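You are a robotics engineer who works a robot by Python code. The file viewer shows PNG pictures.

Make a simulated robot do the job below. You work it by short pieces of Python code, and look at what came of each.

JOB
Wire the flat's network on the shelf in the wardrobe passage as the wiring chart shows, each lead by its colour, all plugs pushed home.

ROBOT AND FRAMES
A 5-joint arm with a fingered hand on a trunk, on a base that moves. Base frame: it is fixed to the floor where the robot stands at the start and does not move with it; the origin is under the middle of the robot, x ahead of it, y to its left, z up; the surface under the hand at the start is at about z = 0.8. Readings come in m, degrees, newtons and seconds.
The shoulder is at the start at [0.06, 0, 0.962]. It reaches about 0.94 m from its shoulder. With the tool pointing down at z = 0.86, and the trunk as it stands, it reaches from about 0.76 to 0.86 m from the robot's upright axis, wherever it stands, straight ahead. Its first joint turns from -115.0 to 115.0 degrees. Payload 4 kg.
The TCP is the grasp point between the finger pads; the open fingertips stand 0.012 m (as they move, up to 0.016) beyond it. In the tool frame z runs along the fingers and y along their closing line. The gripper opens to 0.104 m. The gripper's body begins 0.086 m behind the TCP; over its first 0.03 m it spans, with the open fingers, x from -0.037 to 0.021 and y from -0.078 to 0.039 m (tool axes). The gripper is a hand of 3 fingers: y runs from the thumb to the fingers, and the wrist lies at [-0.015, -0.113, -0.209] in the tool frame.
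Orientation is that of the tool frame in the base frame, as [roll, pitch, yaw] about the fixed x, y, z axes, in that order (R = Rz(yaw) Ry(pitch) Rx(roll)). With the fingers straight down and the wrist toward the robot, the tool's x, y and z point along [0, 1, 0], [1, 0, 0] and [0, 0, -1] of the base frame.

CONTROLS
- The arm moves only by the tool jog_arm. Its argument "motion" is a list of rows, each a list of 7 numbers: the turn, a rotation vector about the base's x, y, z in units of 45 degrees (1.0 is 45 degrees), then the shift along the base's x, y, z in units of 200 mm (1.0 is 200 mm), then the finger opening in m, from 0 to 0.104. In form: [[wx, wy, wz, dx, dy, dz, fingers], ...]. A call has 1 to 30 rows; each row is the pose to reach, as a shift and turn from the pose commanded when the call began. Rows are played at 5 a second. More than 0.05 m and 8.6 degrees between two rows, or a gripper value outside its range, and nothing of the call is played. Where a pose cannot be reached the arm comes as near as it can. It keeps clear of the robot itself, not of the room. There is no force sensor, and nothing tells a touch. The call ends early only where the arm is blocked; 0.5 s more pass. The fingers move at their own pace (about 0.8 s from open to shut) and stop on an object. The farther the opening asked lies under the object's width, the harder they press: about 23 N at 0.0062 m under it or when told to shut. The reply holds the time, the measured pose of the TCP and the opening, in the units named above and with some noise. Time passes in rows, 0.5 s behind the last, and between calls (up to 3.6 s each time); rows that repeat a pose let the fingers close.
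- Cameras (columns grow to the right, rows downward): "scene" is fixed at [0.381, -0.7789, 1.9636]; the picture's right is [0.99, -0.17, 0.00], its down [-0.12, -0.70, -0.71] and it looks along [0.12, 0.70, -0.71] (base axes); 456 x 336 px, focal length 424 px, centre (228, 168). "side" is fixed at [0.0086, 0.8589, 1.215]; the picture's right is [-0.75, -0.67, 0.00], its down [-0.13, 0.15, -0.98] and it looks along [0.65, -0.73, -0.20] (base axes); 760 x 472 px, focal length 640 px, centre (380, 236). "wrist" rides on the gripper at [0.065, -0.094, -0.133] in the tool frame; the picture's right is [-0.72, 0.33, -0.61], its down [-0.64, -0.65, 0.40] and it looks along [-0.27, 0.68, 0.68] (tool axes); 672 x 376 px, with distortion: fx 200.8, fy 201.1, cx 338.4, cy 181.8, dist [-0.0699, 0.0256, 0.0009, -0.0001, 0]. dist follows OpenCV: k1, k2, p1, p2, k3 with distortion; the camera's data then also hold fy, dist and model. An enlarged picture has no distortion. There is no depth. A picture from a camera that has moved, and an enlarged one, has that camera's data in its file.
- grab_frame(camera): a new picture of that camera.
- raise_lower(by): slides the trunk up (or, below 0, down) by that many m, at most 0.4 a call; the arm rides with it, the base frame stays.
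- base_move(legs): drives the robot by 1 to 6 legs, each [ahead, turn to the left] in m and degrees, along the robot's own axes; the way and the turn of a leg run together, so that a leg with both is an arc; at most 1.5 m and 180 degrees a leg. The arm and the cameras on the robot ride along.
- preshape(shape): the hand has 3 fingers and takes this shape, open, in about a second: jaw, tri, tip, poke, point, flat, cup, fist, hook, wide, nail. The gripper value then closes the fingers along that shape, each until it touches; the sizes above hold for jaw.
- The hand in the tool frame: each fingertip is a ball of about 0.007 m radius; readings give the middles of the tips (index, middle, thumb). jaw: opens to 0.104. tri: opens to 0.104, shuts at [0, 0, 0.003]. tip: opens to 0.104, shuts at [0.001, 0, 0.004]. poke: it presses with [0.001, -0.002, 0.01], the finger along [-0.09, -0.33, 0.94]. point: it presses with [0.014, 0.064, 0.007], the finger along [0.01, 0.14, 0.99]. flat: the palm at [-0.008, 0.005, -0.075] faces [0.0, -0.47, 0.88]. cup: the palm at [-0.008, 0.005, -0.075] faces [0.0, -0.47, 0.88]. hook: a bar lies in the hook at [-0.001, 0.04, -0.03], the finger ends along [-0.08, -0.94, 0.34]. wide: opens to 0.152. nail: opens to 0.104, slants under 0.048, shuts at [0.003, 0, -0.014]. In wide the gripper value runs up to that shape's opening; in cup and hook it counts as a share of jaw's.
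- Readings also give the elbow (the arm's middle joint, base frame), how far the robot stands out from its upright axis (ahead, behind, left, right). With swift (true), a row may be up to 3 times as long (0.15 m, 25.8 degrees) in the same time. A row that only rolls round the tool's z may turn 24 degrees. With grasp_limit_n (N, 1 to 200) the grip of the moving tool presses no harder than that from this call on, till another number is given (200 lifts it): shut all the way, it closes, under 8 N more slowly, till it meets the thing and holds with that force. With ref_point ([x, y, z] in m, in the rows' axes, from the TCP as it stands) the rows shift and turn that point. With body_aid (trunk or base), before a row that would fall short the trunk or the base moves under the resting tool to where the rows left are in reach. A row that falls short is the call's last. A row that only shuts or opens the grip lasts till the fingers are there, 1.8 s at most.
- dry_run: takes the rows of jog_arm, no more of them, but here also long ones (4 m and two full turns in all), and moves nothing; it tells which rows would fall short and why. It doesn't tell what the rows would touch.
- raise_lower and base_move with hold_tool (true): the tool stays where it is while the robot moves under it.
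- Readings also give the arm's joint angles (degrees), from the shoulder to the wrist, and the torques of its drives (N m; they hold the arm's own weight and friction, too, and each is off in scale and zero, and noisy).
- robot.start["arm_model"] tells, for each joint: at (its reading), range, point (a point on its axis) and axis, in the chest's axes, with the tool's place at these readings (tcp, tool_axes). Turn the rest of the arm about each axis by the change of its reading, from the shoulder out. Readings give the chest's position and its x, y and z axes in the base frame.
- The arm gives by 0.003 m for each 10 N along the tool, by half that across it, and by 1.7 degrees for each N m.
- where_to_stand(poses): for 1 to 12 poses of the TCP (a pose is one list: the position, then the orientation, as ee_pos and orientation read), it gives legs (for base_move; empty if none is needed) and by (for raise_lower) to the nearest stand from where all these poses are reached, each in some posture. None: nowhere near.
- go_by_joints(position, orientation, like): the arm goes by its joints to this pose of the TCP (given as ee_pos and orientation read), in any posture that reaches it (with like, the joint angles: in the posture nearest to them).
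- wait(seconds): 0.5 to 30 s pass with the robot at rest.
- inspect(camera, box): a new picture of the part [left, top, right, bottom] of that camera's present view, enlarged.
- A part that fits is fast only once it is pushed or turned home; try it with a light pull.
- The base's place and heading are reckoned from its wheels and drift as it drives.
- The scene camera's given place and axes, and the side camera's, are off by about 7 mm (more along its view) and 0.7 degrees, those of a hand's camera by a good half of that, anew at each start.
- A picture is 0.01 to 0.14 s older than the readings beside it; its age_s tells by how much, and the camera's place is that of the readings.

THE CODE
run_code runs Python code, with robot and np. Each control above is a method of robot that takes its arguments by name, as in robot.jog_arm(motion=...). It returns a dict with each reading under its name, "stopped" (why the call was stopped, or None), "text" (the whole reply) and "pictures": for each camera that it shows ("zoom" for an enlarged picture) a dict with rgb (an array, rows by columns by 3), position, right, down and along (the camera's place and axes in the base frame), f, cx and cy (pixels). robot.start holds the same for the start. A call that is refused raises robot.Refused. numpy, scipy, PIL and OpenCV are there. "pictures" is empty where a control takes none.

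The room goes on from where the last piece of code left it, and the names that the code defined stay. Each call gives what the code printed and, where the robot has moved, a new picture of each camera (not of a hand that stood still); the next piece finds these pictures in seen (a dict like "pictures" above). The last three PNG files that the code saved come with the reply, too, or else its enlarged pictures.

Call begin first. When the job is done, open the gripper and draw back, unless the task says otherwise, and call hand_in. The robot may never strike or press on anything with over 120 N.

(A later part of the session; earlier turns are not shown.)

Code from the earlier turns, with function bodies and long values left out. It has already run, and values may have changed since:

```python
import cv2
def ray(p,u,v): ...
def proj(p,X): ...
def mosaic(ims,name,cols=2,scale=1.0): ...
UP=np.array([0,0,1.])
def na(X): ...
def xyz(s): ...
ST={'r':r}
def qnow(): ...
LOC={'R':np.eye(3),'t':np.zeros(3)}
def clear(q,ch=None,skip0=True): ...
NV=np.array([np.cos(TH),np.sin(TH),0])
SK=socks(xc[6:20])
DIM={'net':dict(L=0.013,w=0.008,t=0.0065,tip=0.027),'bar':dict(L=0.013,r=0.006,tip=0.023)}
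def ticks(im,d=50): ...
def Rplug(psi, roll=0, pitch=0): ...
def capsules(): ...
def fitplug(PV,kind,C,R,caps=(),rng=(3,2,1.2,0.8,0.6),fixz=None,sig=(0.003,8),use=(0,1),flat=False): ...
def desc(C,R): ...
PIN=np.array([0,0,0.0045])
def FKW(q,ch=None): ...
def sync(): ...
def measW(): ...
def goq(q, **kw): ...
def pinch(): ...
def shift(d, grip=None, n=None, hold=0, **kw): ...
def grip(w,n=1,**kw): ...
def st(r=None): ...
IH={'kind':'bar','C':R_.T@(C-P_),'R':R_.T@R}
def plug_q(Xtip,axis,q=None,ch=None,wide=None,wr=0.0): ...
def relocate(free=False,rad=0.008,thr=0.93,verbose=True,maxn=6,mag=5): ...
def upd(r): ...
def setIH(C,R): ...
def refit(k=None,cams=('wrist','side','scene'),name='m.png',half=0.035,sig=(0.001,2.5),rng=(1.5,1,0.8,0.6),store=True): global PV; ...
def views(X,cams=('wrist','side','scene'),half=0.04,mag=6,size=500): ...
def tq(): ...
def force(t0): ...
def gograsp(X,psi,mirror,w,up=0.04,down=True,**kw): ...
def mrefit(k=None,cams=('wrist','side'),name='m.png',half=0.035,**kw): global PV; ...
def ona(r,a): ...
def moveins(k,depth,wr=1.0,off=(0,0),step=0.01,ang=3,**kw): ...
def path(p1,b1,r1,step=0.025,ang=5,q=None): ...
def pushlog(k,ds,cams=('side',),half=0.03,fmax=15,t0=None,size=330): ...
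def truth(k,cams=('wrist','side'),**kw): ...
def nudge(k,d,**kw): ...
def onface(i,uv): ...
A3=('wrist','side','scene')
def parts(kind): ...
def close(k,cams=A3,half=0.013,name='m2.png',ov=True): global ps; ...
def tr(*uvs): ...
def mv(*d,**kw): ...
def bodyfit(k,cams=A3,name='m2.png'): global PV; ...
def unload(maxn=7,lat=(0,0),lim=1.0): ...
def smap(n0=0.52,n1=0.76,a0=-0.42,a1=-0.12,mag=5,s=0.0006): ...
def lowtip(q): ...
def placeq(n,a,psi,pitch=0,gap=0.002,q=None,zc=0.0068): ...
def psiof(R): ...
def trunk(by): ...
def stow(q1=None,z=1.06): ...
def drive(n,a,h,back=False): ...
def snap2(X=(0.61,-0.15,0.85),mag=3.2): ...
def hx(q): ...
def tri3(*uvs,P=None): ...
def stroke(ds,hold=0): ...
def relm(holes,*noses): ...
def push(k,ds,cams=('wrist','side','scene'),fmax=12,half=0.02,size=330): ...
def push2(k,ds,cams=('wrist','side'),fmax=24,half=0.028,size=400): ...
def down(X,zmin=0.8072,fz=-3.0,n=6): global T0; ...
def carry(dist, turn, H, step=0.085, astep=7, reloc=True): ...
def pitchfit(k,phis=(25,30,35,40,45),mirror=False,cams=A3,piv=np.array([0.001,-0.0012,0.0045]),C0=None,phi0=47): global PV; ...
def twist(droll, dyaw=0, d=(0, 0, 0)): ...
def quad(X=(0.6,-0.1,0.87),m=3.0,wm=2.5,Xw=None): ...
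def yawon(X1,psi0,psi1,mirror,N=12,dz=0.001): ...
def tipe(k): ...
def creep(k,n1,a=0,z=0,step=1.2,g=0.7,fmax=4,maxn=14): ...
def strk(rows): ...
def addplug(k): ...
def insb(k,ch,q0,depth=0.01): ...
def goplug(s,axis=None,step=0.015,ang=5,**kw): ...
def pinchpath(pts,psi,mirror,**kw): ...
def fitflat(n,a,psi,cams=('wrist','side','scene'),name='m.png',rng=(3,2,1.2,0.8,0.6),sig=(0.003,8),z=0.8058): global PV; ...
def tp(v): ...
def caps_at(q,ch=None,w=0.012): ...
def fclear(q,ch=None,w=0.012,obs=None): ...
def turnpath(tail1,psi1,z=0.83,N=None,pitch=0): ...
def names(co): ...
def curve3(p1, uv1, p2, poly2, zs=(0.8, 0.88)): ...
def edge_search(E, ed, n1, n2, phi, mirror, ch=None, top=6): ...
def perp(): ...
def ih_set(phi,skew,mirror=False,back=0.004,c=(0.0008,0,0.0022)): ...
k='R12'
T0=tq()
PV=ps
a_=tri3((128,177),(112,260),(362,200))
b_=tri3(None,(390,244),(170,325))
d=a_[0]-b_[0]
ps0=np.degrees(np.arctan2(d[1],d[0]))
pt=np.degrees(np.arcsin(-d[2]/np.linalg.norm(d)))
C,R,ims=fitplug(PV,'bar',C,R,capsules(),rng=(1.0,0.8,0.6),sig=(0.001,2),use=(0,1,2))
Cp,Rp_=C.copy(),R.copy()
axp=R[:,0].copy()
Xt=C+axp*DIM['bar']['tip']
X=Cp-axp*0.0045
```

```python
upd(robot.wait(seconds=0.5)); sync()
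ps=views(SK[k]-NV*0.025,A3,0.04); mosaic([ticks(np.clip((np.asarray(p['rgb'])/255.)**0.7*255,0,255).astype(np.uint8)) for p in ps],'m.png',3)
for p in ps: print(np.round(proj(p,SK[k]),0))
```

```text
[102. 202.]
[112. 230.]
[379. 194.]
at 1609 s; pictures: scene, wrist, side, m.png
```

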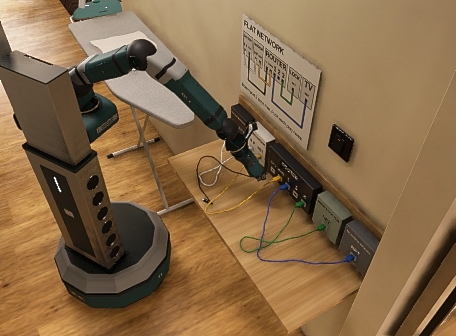

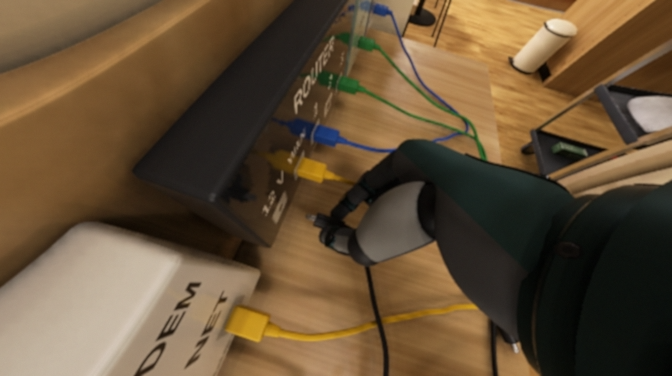

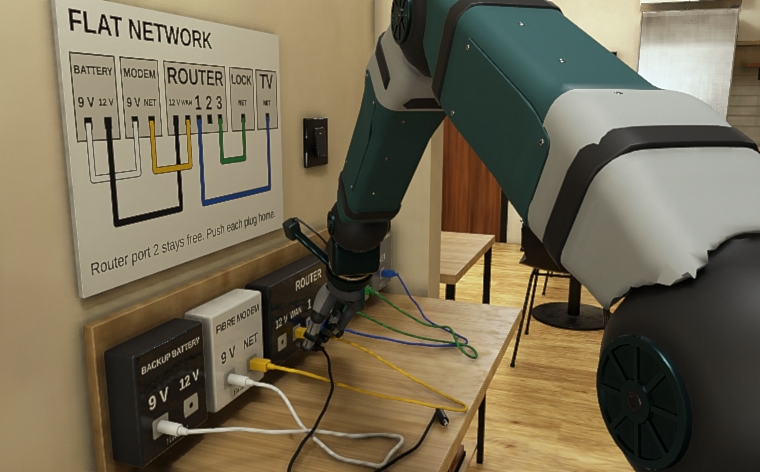

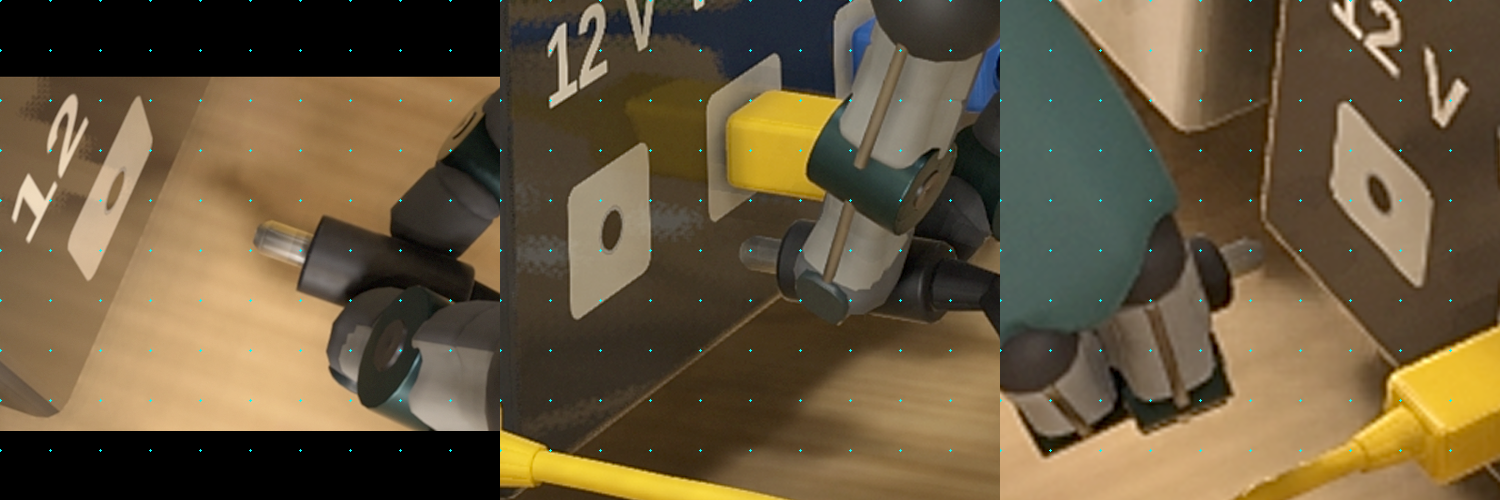

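```python
def reloc1(k,p,uv):
    o,d=ray(p,*uv); d=d/np.linalg.norm(d)
    # horizontal shift mostly
    W=np.diag([1,1,0.25]); Pp=np.eye(3)-np.outer(d,d); e=Pp@(SK[k]-o); x=W@Pp@np.linalg.pinv(Pp@W@Pp)@e
    LOC['t']=LOC['t']+x; print('shift',np.round(na(x)*1000,1))
reloc1(k,ps[0],(116,190))
IH['C']=np.array([0.003,0,0.007]); f_=np.radians(29); s_=np.radians(-5); a=np.array([np.cos(f_)*np.cos(s_),np.sin(s_),np.sin(f_)*np.cos(s_)]); y=np.array([0,1.,0]); y-=a*(a@y); y/=np.linalg.norm(y); IH['R']=np.stack([a,y,np.cross(a,y)],1)
refit(k,sig=(0.002,6),rng=(3,2,1.2,0.8,0.6)); st(); perp()
for dep in (0.0055,0.01):
    q,e=insb(k,None,qnow(),dep); print(q.round(0),fclear(q),clear(q))
```

```text
shift [ 1.2  2.5 -0.1]
n,a,z [ 0.7284 -0.0001  0.8631] psi -1.3 pitch -0.7 roll -171.5 | in hand: C [1.9 1.5 8.6] phi 27.9 skew -4.4
tip-socket mm [-23.3  -0.4  -0.5] psi -1.3 pitch -0.7 roll -171.5 w 0.0131 tq [ -0.33 -15.62  -7.88  -0.82  -0.03] tips [[1.8, 12.4, 4.1], [1.3, -11.1, 2.1]]
pinch [0.7249 0.0009 0.8662] w 0.0131 tips [[1.8, 12.4, 4.1], [1.3, -11.1, 2.1]] tq [ -0.33 -15.62  -7.88  -0.82  -0.03] 
offset mm 4.7, centre ahead of tips 2.8
[80. 57. 71. 21. 57.] {'pRW': (3.3, 'i2'), 'dev': (12.8, 't1')} (np.float64(0.0096), 'h1', 'pRW')
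[80. 58. 70. 22. 57.] {'pRW': (3.2, 'i2'), 'dev': (8.3, 't1')} (np.float64(0.0089), 'h1', 'pRW')
at 1609 s; pictures: m.png
```

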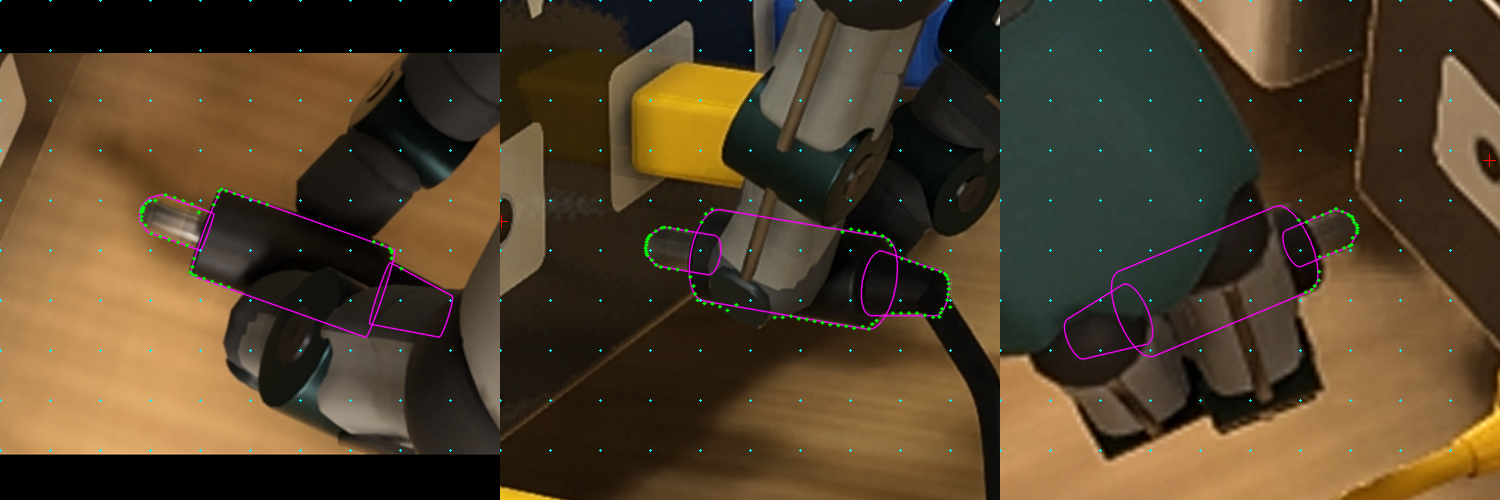

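```python
goplug((0.762,-0.0003,0.8638),step=0.008); T0=tq()
goplug((0.7712,-0.0003,0.8638),step=0.008)
close(k); st()
for p in ps: print(np.round(proj(p,SK[k]),0))
```

```text
tip [0.7625 0.001  0.8639] q [81.4 54.6 75.8 17.9 55.6] (np.float64(0.0204), 'h1', 'pRW') w 0.0124
tip [ 0.7728 -0.0006  0.8631] q [81.  56.  73.  19.9 55.9] (np.float64(0.0137), 'h1', 'pRW') w 0.0123
no socket seen
tip-socket mm [-1.9 -0.4 -0.7] psi 0.1 pitch 0.1 roll -170.7 w 0.0123 tq [ -0.22 -15.72  -8.52  -0.72  -0.07] tips [[1.8, 12.4, 4.1], [0.9, -10.6, 2.6]]
   F [-1.2  1.   1.8]
pinch [0.7464 0.0002 0.8663] w 0.0123 tips [[1.8, 12.4, 4.1], [0.9, -10.6, 2.6]] tq [ -0.22 -15.72  -8.52  -0.72  -0.07] 
[214. 237.]
[216. 245.]
[282. 236.]
at 1611 s; pictures: scene, wrist, side, m2.png
```

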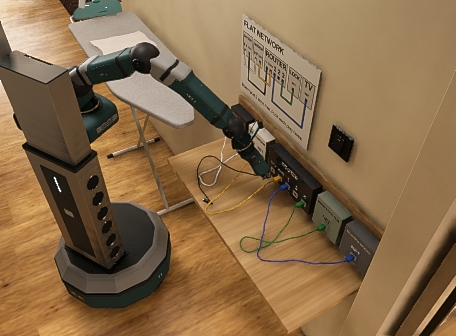

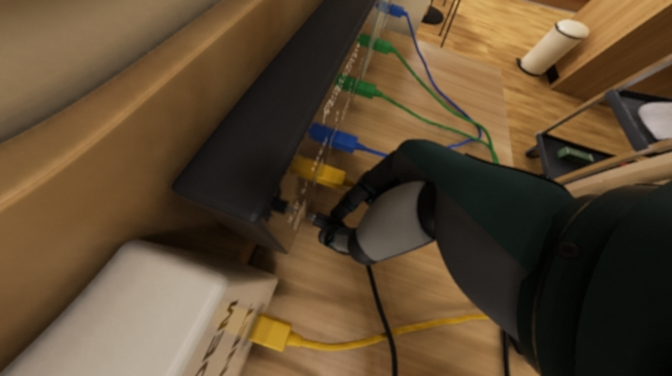

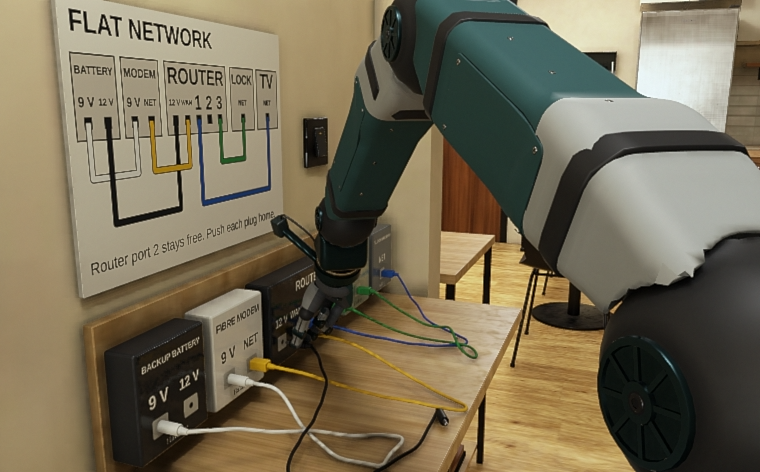

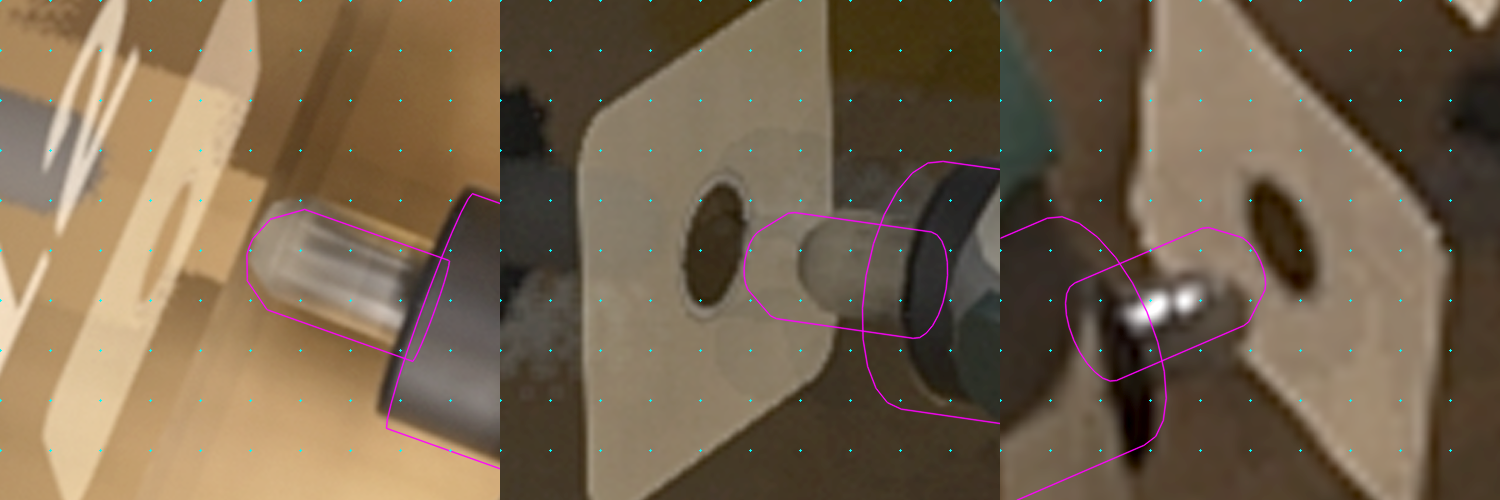

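```python
e=relm([{'C':(166,245)},{'C':(216,245)},{'C':(282,236)}],[(251,243),(300,261),(243,303)])
for i in range(3):
    upd(robot.wait(seconds=0.5)); sync(); print(np.round(tipe(k),1),ST['r']['robot x, y, heading'],ST['r']['chest position'])
```

```text
offs [[-48.0, 8.0]]
offs [[-0.0, -0.0]]
offs [[0.0, -0.0]]
[-3.83 -2.02 -1.17] [0.13 0.09 0.1 ]
mean [-3.83 -2.02 -1.17]
[-1.9 -0.5 -0.6] [0.0356, 0.5598, 49.7] [0.0336, 0.5558, 1.1105]
[-1.9 -0.5 -0.6] [0.0356, 0.5598, 49.7] [0.0336, 0.5558, 1.1105]
[-1.9 -0.5 -0.6] [0.0356, 0.5598, 49.7] [0.0336, 0.5558, 1.1105]
at 1613 s; pictures: scene, wrist, side
```

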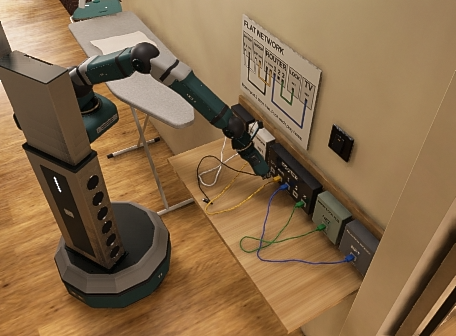

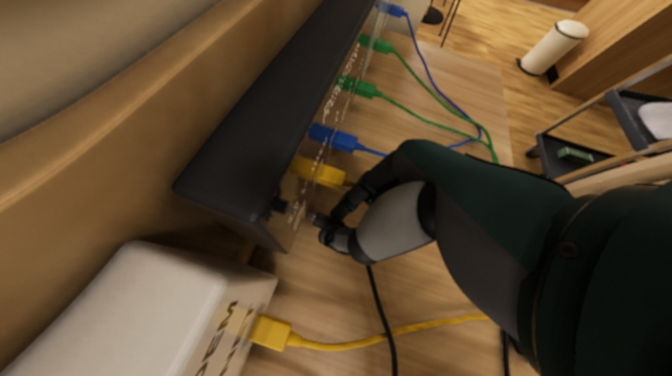

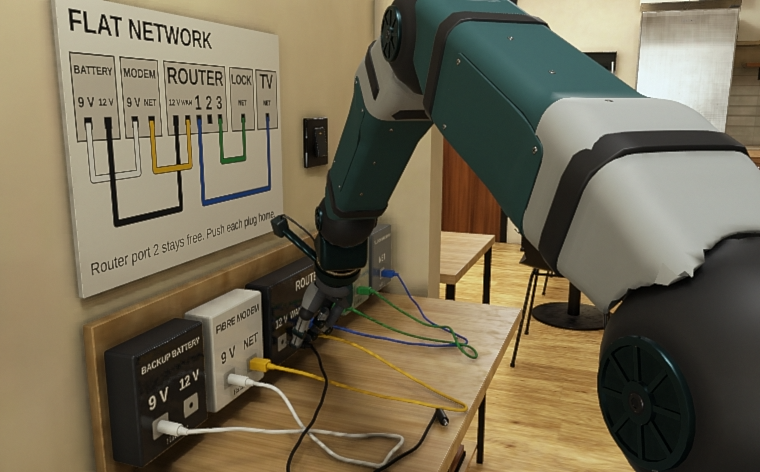

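```python
strk([(0.8,1.0,0.6),(1.8,2.0,1.2)])
close(k,ov=False); st()
```

```text
no socket seen
tip-socket mm [0.4 1.6 1. ] psi 0.6 pitch 0.1 roll -170.8 w 0.0123 tq [ -0.13 -15.6   -8.56  -0.67  -0.02] tips [[1.8, 12.4, 4.1], [0.9, -10.6, 2.6]]
   F [-1.2  0.9  1.7]
pinch [0.7486 0.002  0.868 ] w 0.0123 tips [[1.8, 12.4, 4.1], [0.9, -10.6, 2.6]] tq [ -0.13 -15.6   -8.56  -0.67  -0.02]
at 1614 s; pictures: scene, wrist, side, m2.png
```

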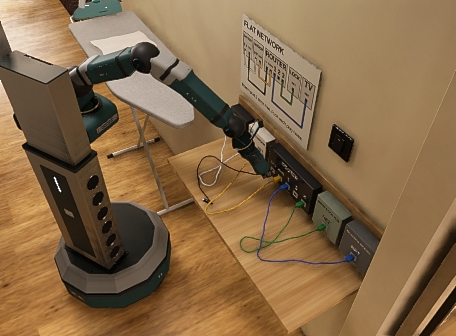

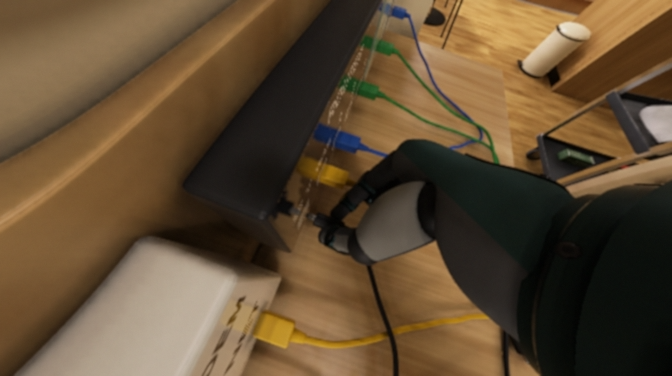

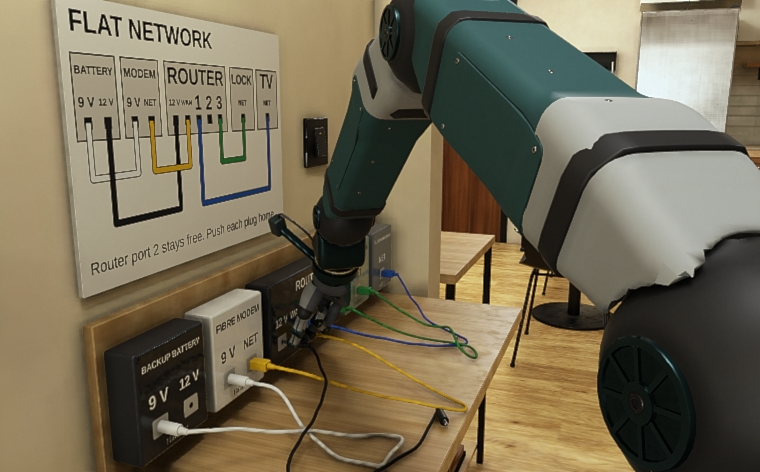

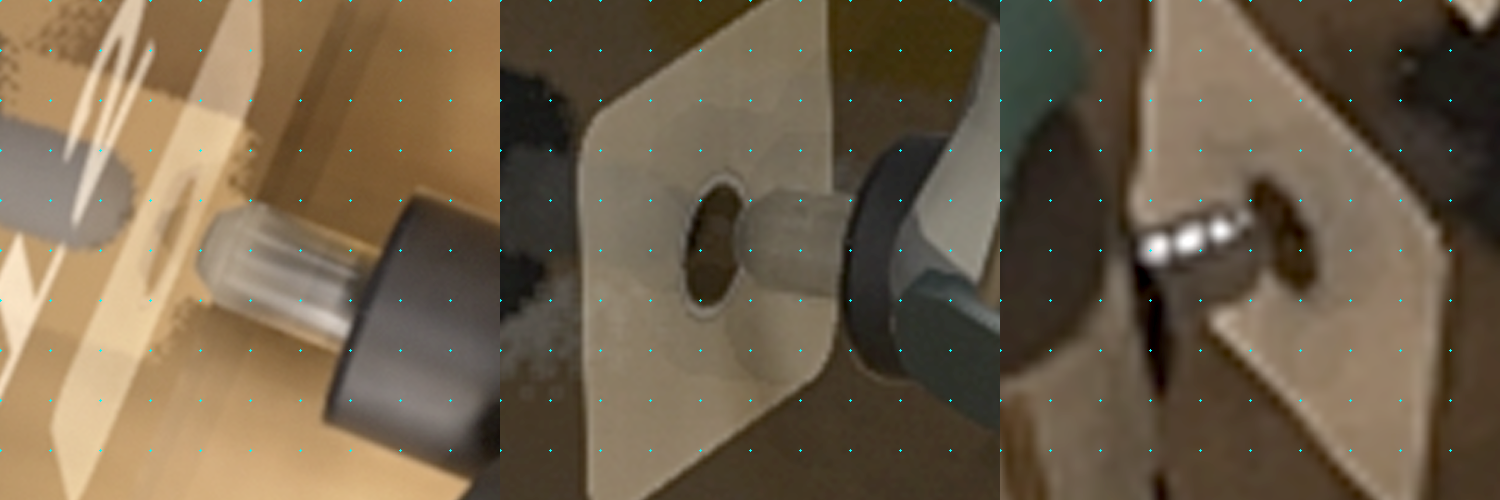

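```python
e=relm([{'C':(170,238)},{'C':(216,245)},{'C':(282,236)}],[(198,248),(238,238),(268,243)])
T0=tq()
strk([(t,-e[1]*min(1,t/2)+0.04*t,-e[2]*min(1,t/2)-0.04*t) for t in (1,2,3,4,5)])
print(force(T0)); st()
def look3(h=0.022,d=0.008):
    global ps
    ps=views(SK[k]-NV*d,A3,h); mosaic([ticks(np.clip((np.asarray(p['rgb'])/255.)**0.7*255,0,255).astype(np.uint8)) for p in ps],'m.png',3)
look3()
```

```text
offs [[-44.0, 1.0]]
offs [[-0.0, -0.0]]
offs [[0.0, -0.0]]
[-1.32 -0.13  0.38] [0.34 0.15 0.27]
mean [-1.32 -0.13  0.38]
[ 2.5019 -0.0483 -0.3669]
pinch [0.7511 0.0037 0.868 ] w 0.0122 tips [[1.8, 11.8, 3.9], [0.9, -10.6, 2.6]] tq [ -1.48 -15.8   -9.01  -1.03  -0.01]
at 1615 s; pictures: scene, wrist, side, m.png
```

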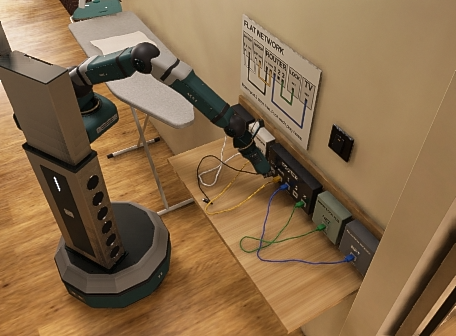

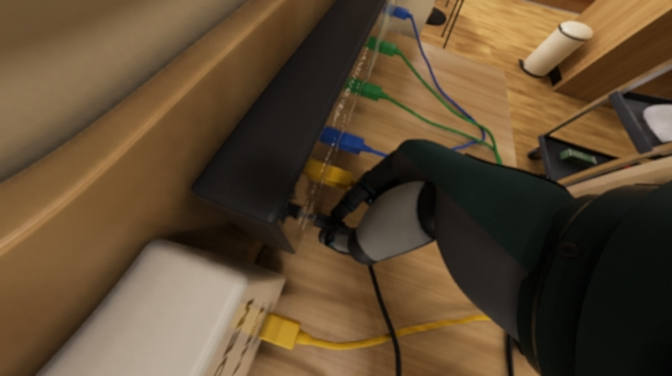

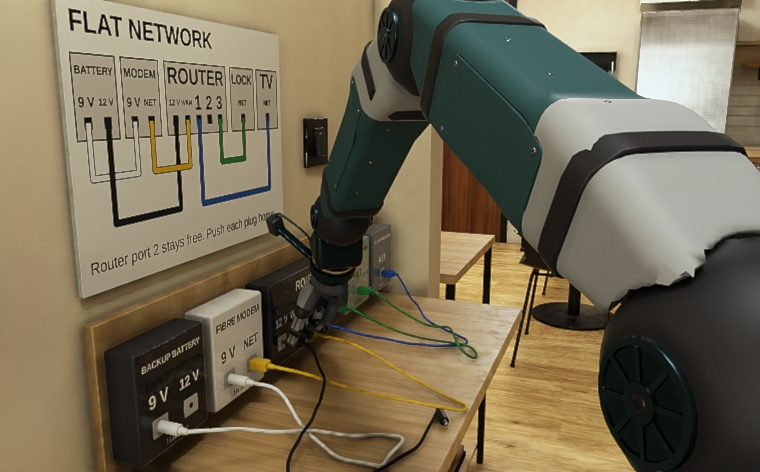

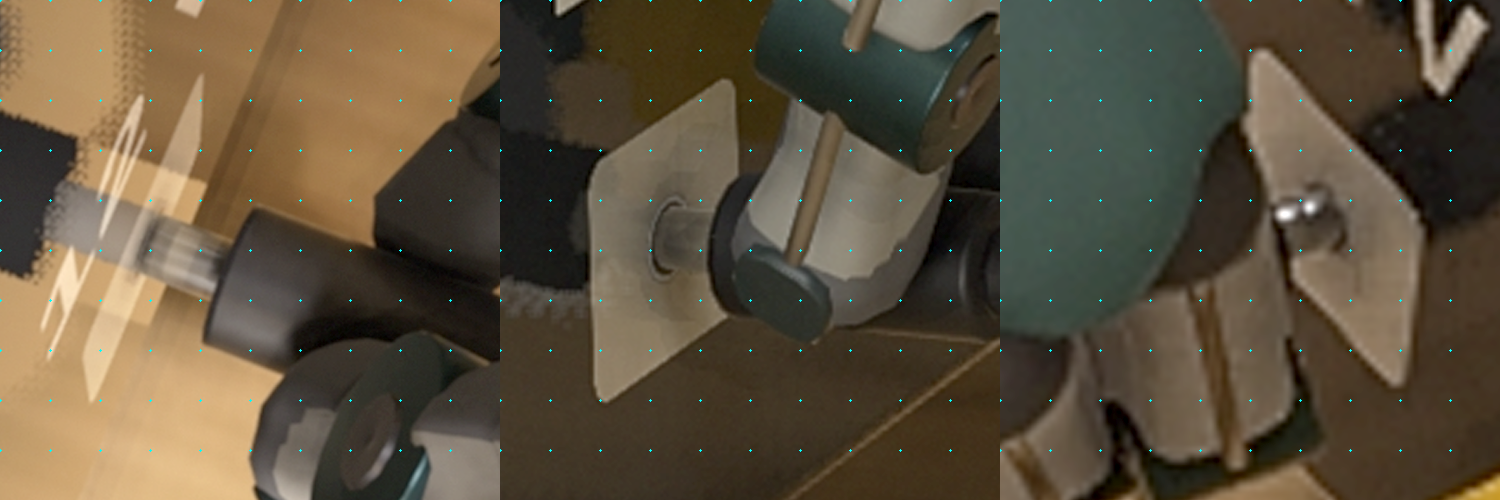

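```python
def pushw(ds,wmin,fmax=14,cams=('wrist','side'),half=0.02,size=400):
    ims=[]
    for d_ in ds:
        strk([d_]); F=force(T0); ft=np.array(ST['r']['fingertips'])*1000
        print(np.round(na(pinch()-SK[k])*1000,1),'F',np.round(F,1),'w',ST['r']['width'],ft[0].round(1),ft[2].round(1))
        ims.append([np.clip((np.asarray(p['rgb'])/255.)**0.7*255,0,255).astype(np.uint8) for p in views(SK[k]-NV*0.010,cams,half,size=size)])
        if F[0]>fmax or ST['r']['width']<wmin: break
    ims=ims[-4:]
    mosaic([r[i] for i in range(len(cams)) for r in ims],'m.png',len(ims))
pushw([(1.5,0.2,0),(1.5,0.3,0),(1.3,0.3,0)],0.0108,fmax=8.5)
```

```text
[-22.4   2.2   3.3] F [ 4.3 -0.1 -0.9] w 0.0119 [ 1.8 11.8  3.9] [ 1.2 -9.6  2.3]
[-19.7   2.9   4.2] F [ 4.9  0.5 -0.7] w 0.0099 [ 1.2 11.4  4.9] [ 1.3 -8.9  2.6]
at 1616 s; pictures: scene, wrist, side, m.png
```

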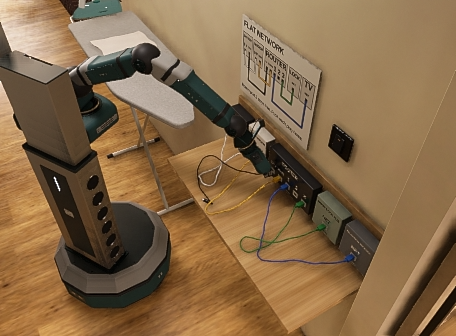

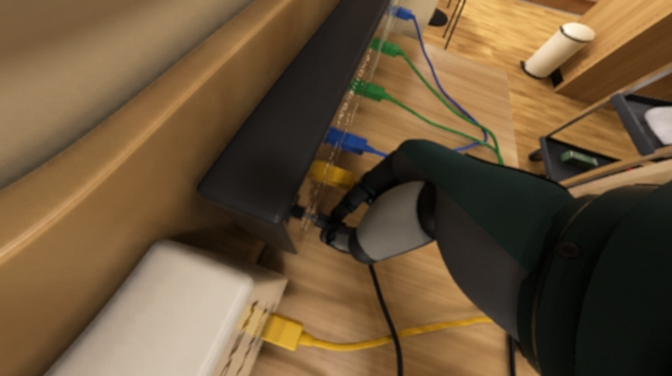

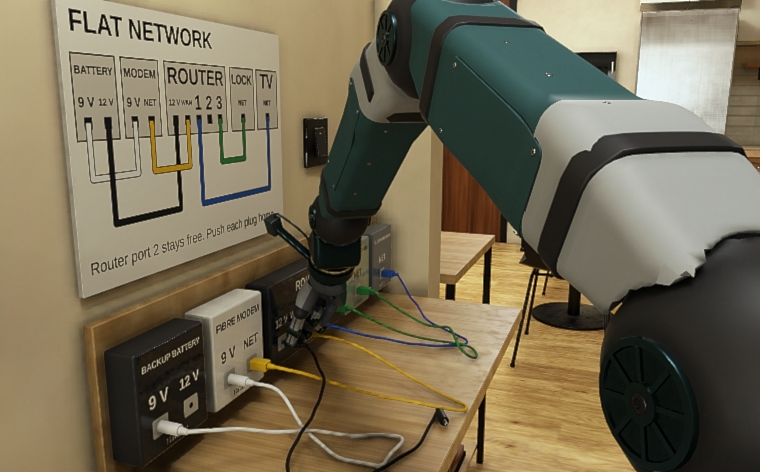

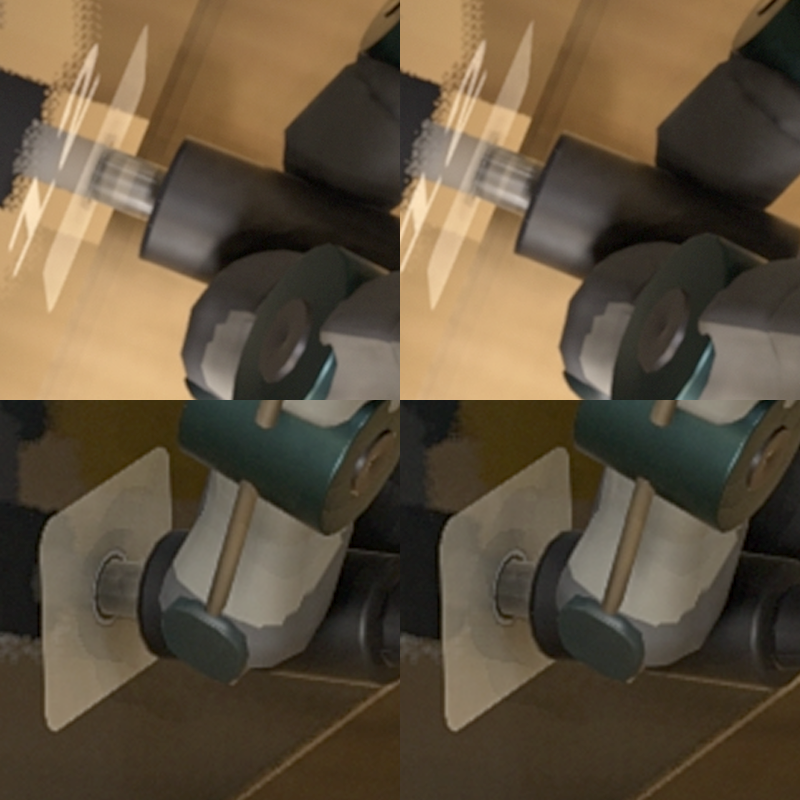

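```python
grip(0.007,1,grasp_limit_n=6); strk([(-0.8,-0.2,0)]); grip(0.013,3); grip(0.019,3); st(); print(force(T0))
look3(0.03,0.018)
```

```text
pinch [0.7553 0.0026 0.8667] w 0.0202 tips [[0.9, 15.7, 4.1], [0.3, -17.4, 3.4]] tq [  0.06 -15.7   -8.45  -0.7   -0.03] 
[-0.1756 -0.2146 -0.0157]
at 1620 s; pictures: scene, wrist, side, m.png
```

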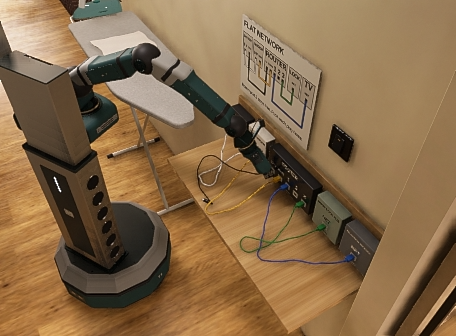

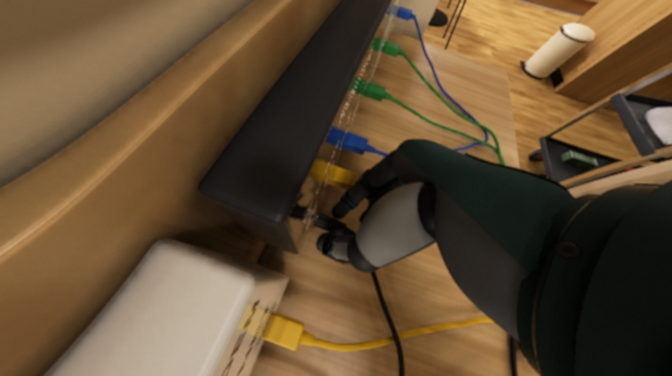

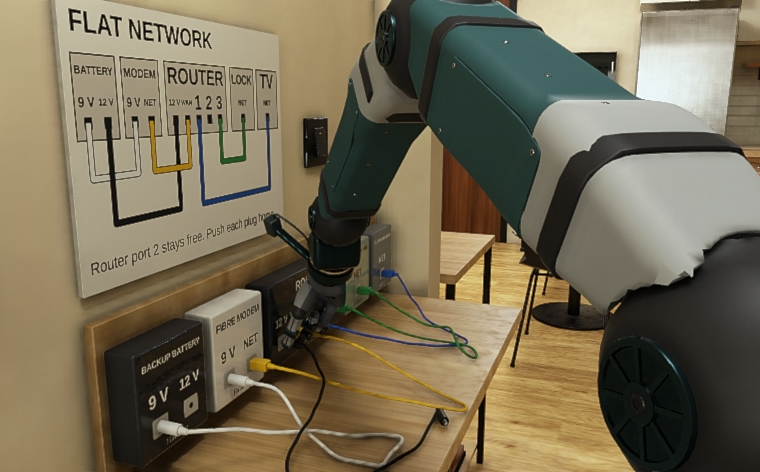

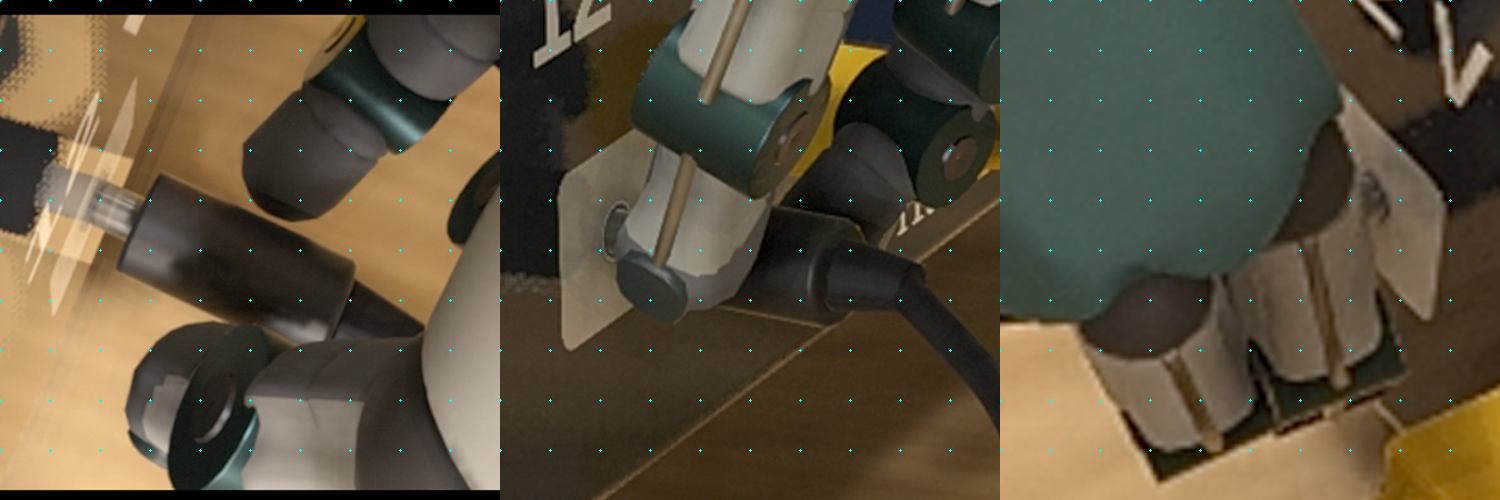

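```python
Rz=measW()[1][:,2]; grip(0.023,1); shift(-Rz*0.014,n=4,mincl=-0.006)
ih_set(38,0,back=0.004,c=(0.0008,0,0.0035))
q,e=plug_q(SK[k]+NV*(0.004-0.008)+UP*0.014,NV,qnow()); print(q.round(1),fclear(q,None,0.023)); goq(q,step=0.006,ang=3); sync()
relocate(thr=0.86)
C=SK[k]+NV*(0.004-0.023); R=Rplug(0,0,-3); PV=views(C+NV*0.003,A3,0.032)
C,R,ims=fitplug(PV,'bar',C,R,capsules(),rng=(2,1.2,0.8,0.6),sig=(0.0015,5),use=(0,1,2))
for p,im in zip(PV,ims): cv2.drawMarker(im,tuple(int(v) for v in proj(p,SK[k])),(255,0,0),cv2.MARKER_CROSS,12,1)
mosaic(ims,'m.png',3); print(desc(C,R),na(C+R[:,0]*0.023-SK[k])*1000)
```

```text
[ 81.1  51.8  90.5 -13.6  52. ] {'pRW': (11.2, 'i2'), 'dev': (22.8, 'i1')}
reloc ['R2'] d(n,a,z) mm [-0.6 -1.1 -0.4] rot [ 0.02  0.02 -0.01] res mm 0.01
n,a,z [0.7562 0.0018 0.8639] psi -4.9 pitch -0.1 roll -0.9 [4.351  0.1021 0.1431]
at 1624 s; pictures: scene, wrist, side, m.png
```

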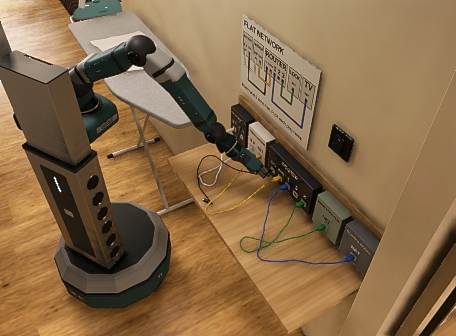

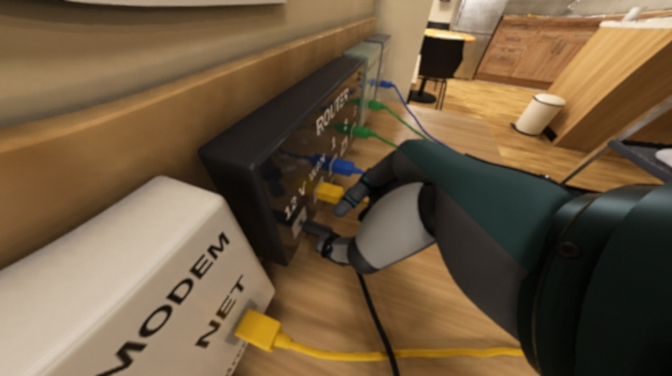

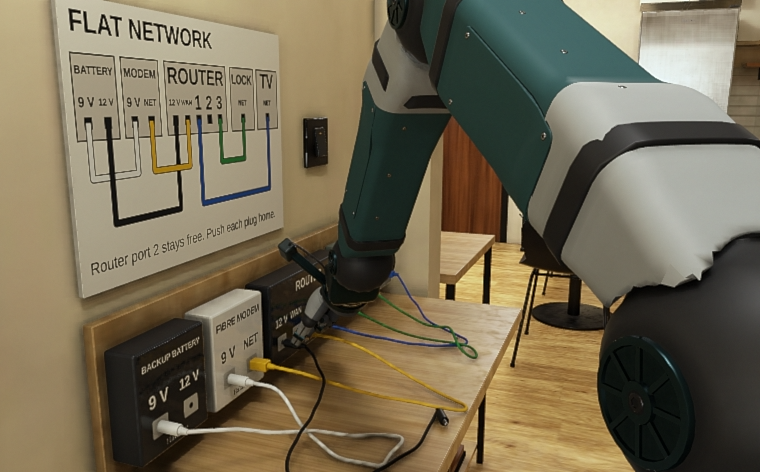

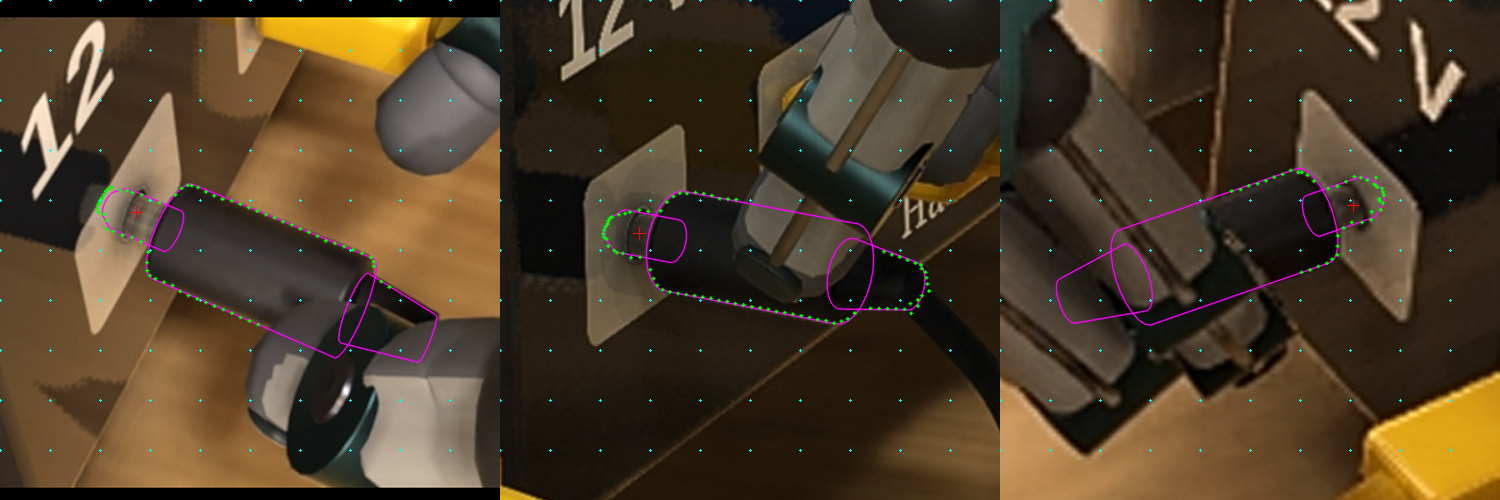

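```python
Cp,Rp_=C.copy(),R.copy(); tgt=Cp-Rp_[:,0]*0.004; cpt=[0.8,0,3.0]
e=tgt-tp(cpt); shift(e*[1,1,0]+UP*e[2]*0.3,n=3,mincl=-0.006); e=tgt-tp(cpt); shift(e,n=4,mincl=-0.006)
relocate(thr=0.86); print(na(tgt-tp(cpt))*1000)
PV=views(Cp+NV*0.003,A3,0.032)
C,R,ims=fitplug(PV,'bar',Cp,Rp_,capsules(),rng=(2,1.2,0.8,0.6),sig=(0.0015,5),use=(0,1,2))
for p,im in zip(PV,ims): cv2.drawMarker(im,tuple(int(v) for v in proj(p,SK[k])),(255,0,0),cv2.MARKER_CROSS,12,1)
mosaic(ims,'m.png',3); setIH(C,R); perp(); st()
```

```text
no socket seen
[-0.2413  1.8262 -0.1233]
n,a,z [0.7567 0.001  0.8641] psi -2.4 pitch -2.9 roll -3.0 | in hand: C [ 4.2 -0.6  5.6] phi 35.4 skew 2.8
offset mm -0.1, centre ahead of tips 5.2
pinch [0.7527 0.0003 0.8624] w 0.0239 tips [[-0.1, 18.8, 3.2], [-0.2, -19.1, 2.1]] tq [ -0.34 -14.69  -7.16  -1.11   0.02]
at 1626 s; pictures: scene, wrist, side, m.png
```

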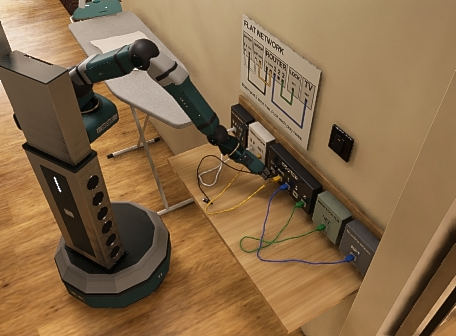

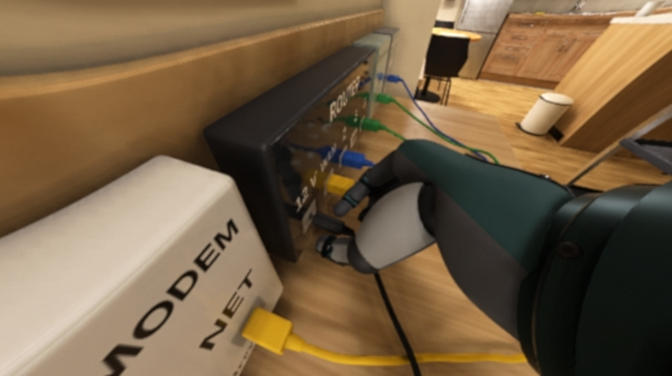

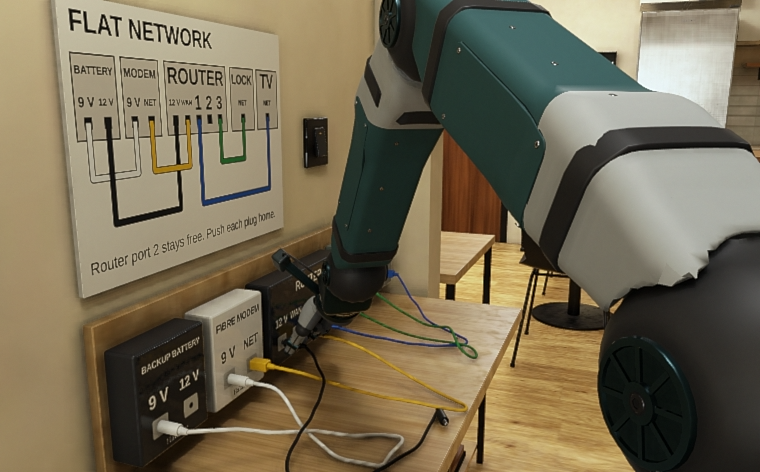

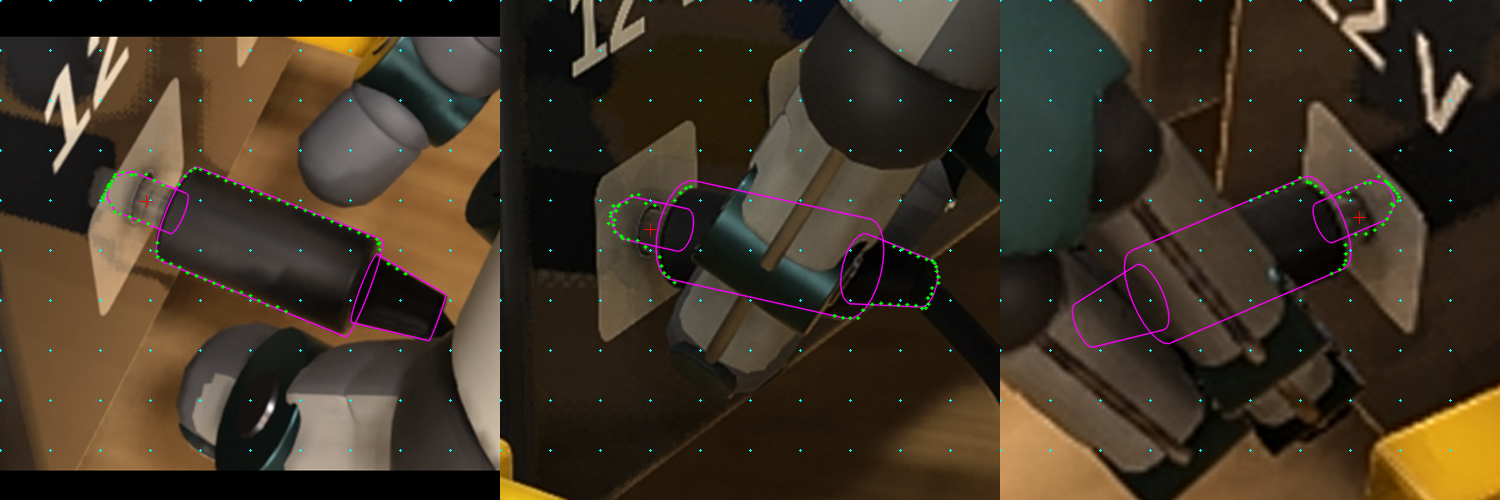

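```python
strk([(0.2,0.3,1.2)]); setIH(C,R); perp(); T0=tq()
grip(0.016,2); grip(0,grasp_limit_n=6); st(); grip(0,grasp_limit_n=16); st(); print(force(T0))
refit(k,sig=(0.0015,4)); perp()
```

```text
n,a,z [0.7567 0.001  0.8641] psi -2.4 pitch -2.9 roll -3.0 | in hand: C [ 3.6 -0.2  6.3] phi 35.4 skew 2.9
offset mm 0.8, centre ahead of tips 5.2
pinch [0.7526 0.0004 0.8633] w 0.0146 tips [[1.6, 10.3, 2.1], [0.2, -11.7, 2.1]] tq [ -0.49 -14.49  -7.34  -0.93  -0.02] 
pinch [0.7526 0.0004 0.8634] w 0.0125 tips [[0.0, 10.1, 2.9], [0.2, -11.7, 2.1]] tq [ -0.58 -14.67  -7.17  -0.94  -0.06] 
[ 0.6744  0.0613 -0.5049]
n,a,z [0.7565 0.0003 0.8634] psi -0.4 pitch -2.4 roll -6.7 | in hand: C [3.1 0.2 6.8] phi 35.8 skew 0.9
tip-socket mm [4.7 0.4 0.6] psi -0.4 pitch -2.4 roll -6.7 w 0.0125 tq [ -0.58 -14.67  -7.17  -0.94  -0.06] tips [[0.0, 10.1, 2.9], [0.2, -11.7, 2.1]]
offset mm 1.8, centre ahead of tips 5.0
at 1630 s; pictures: scene, wrist, side, m.png
```

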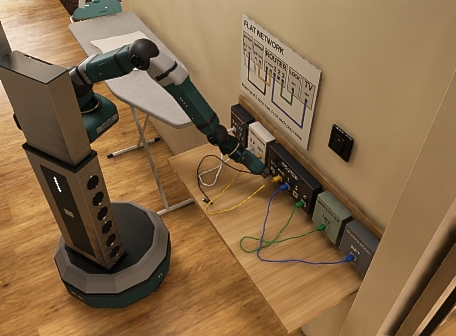

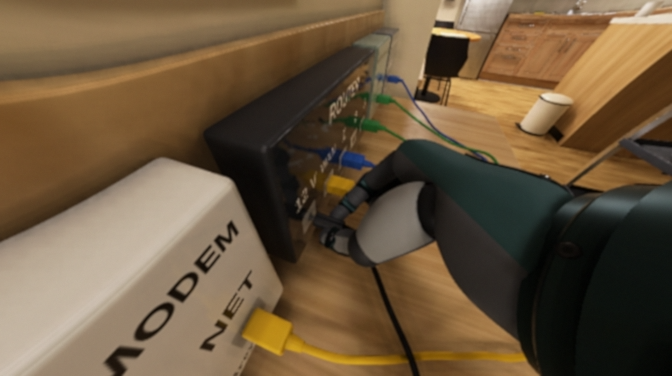

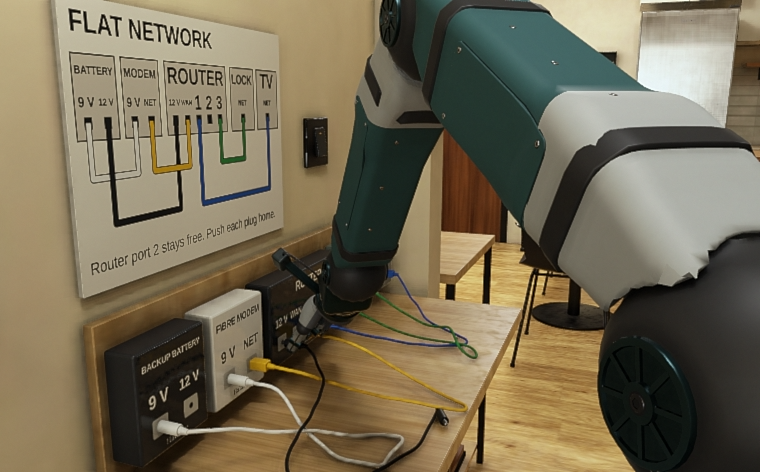

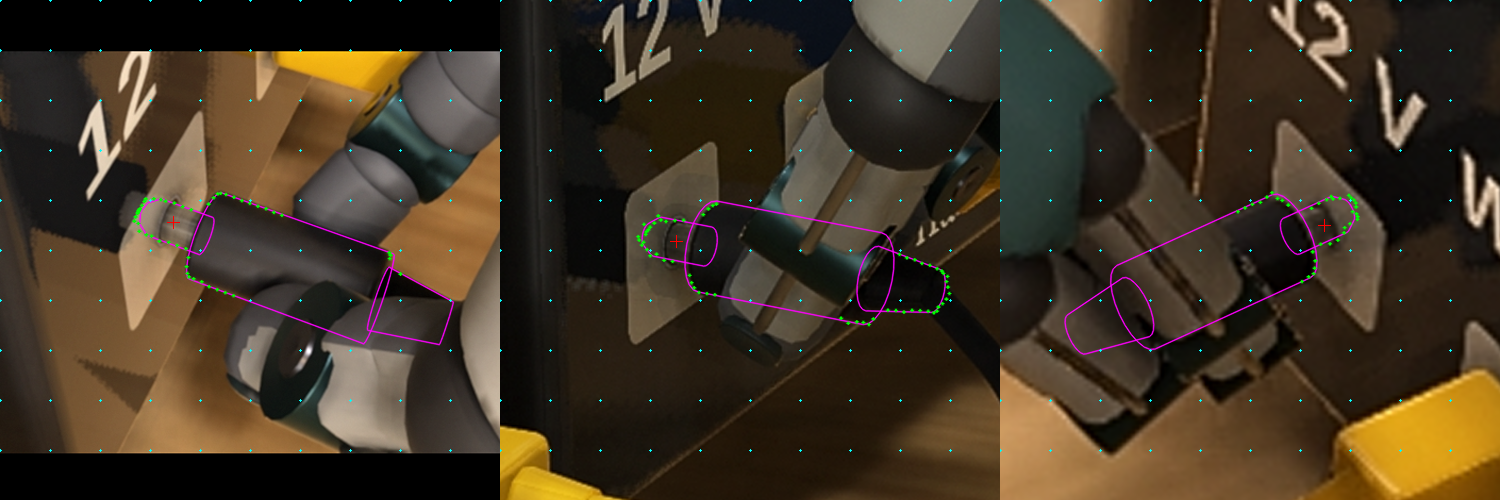

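```python
grip(0,grasp_limit_n=23); st()
pushw([(2,0.5,0.2),(2,0.6,0),(2,0.6,0),(2,0.5,0)],0.008,fmax=13)
```

```text
pinch [0.7524 0.0004 0.8635] w 0.0099 tips [[0.0, 10.1, 2.9], [0.1, -10.4, 1.7]] tq [ -1.53 -14.71  -6.35  -0.94  -0.03] 
[-21.9   1.5  -0.4] F [ 5.4  2.2 -1.6] w 0.0098 [ 1.1 11.3  3.6] [  0.1 -10.4   1.7]
[-20.9   0.8  -1. ] F [6.8 3.8 0. ] w 0.0098 [ 1.1 11.3  3.6] [  0.1 -10.4   1.7]
[-19.7   0.8  -0.9] F [10.4  2.2 -1.8] w 0.0097 [ 1.1 11.3  3.6] [  0.1 -10.4   1.7]
[-20.    0.1  -1.6] F [12.3  5.6 -0.5] w 0.0104 [ 0.3 11.3  2.3] [  0.1 -10.4   1.7]
at 1633 s; pictures: scene, wrist, side, m.png
```

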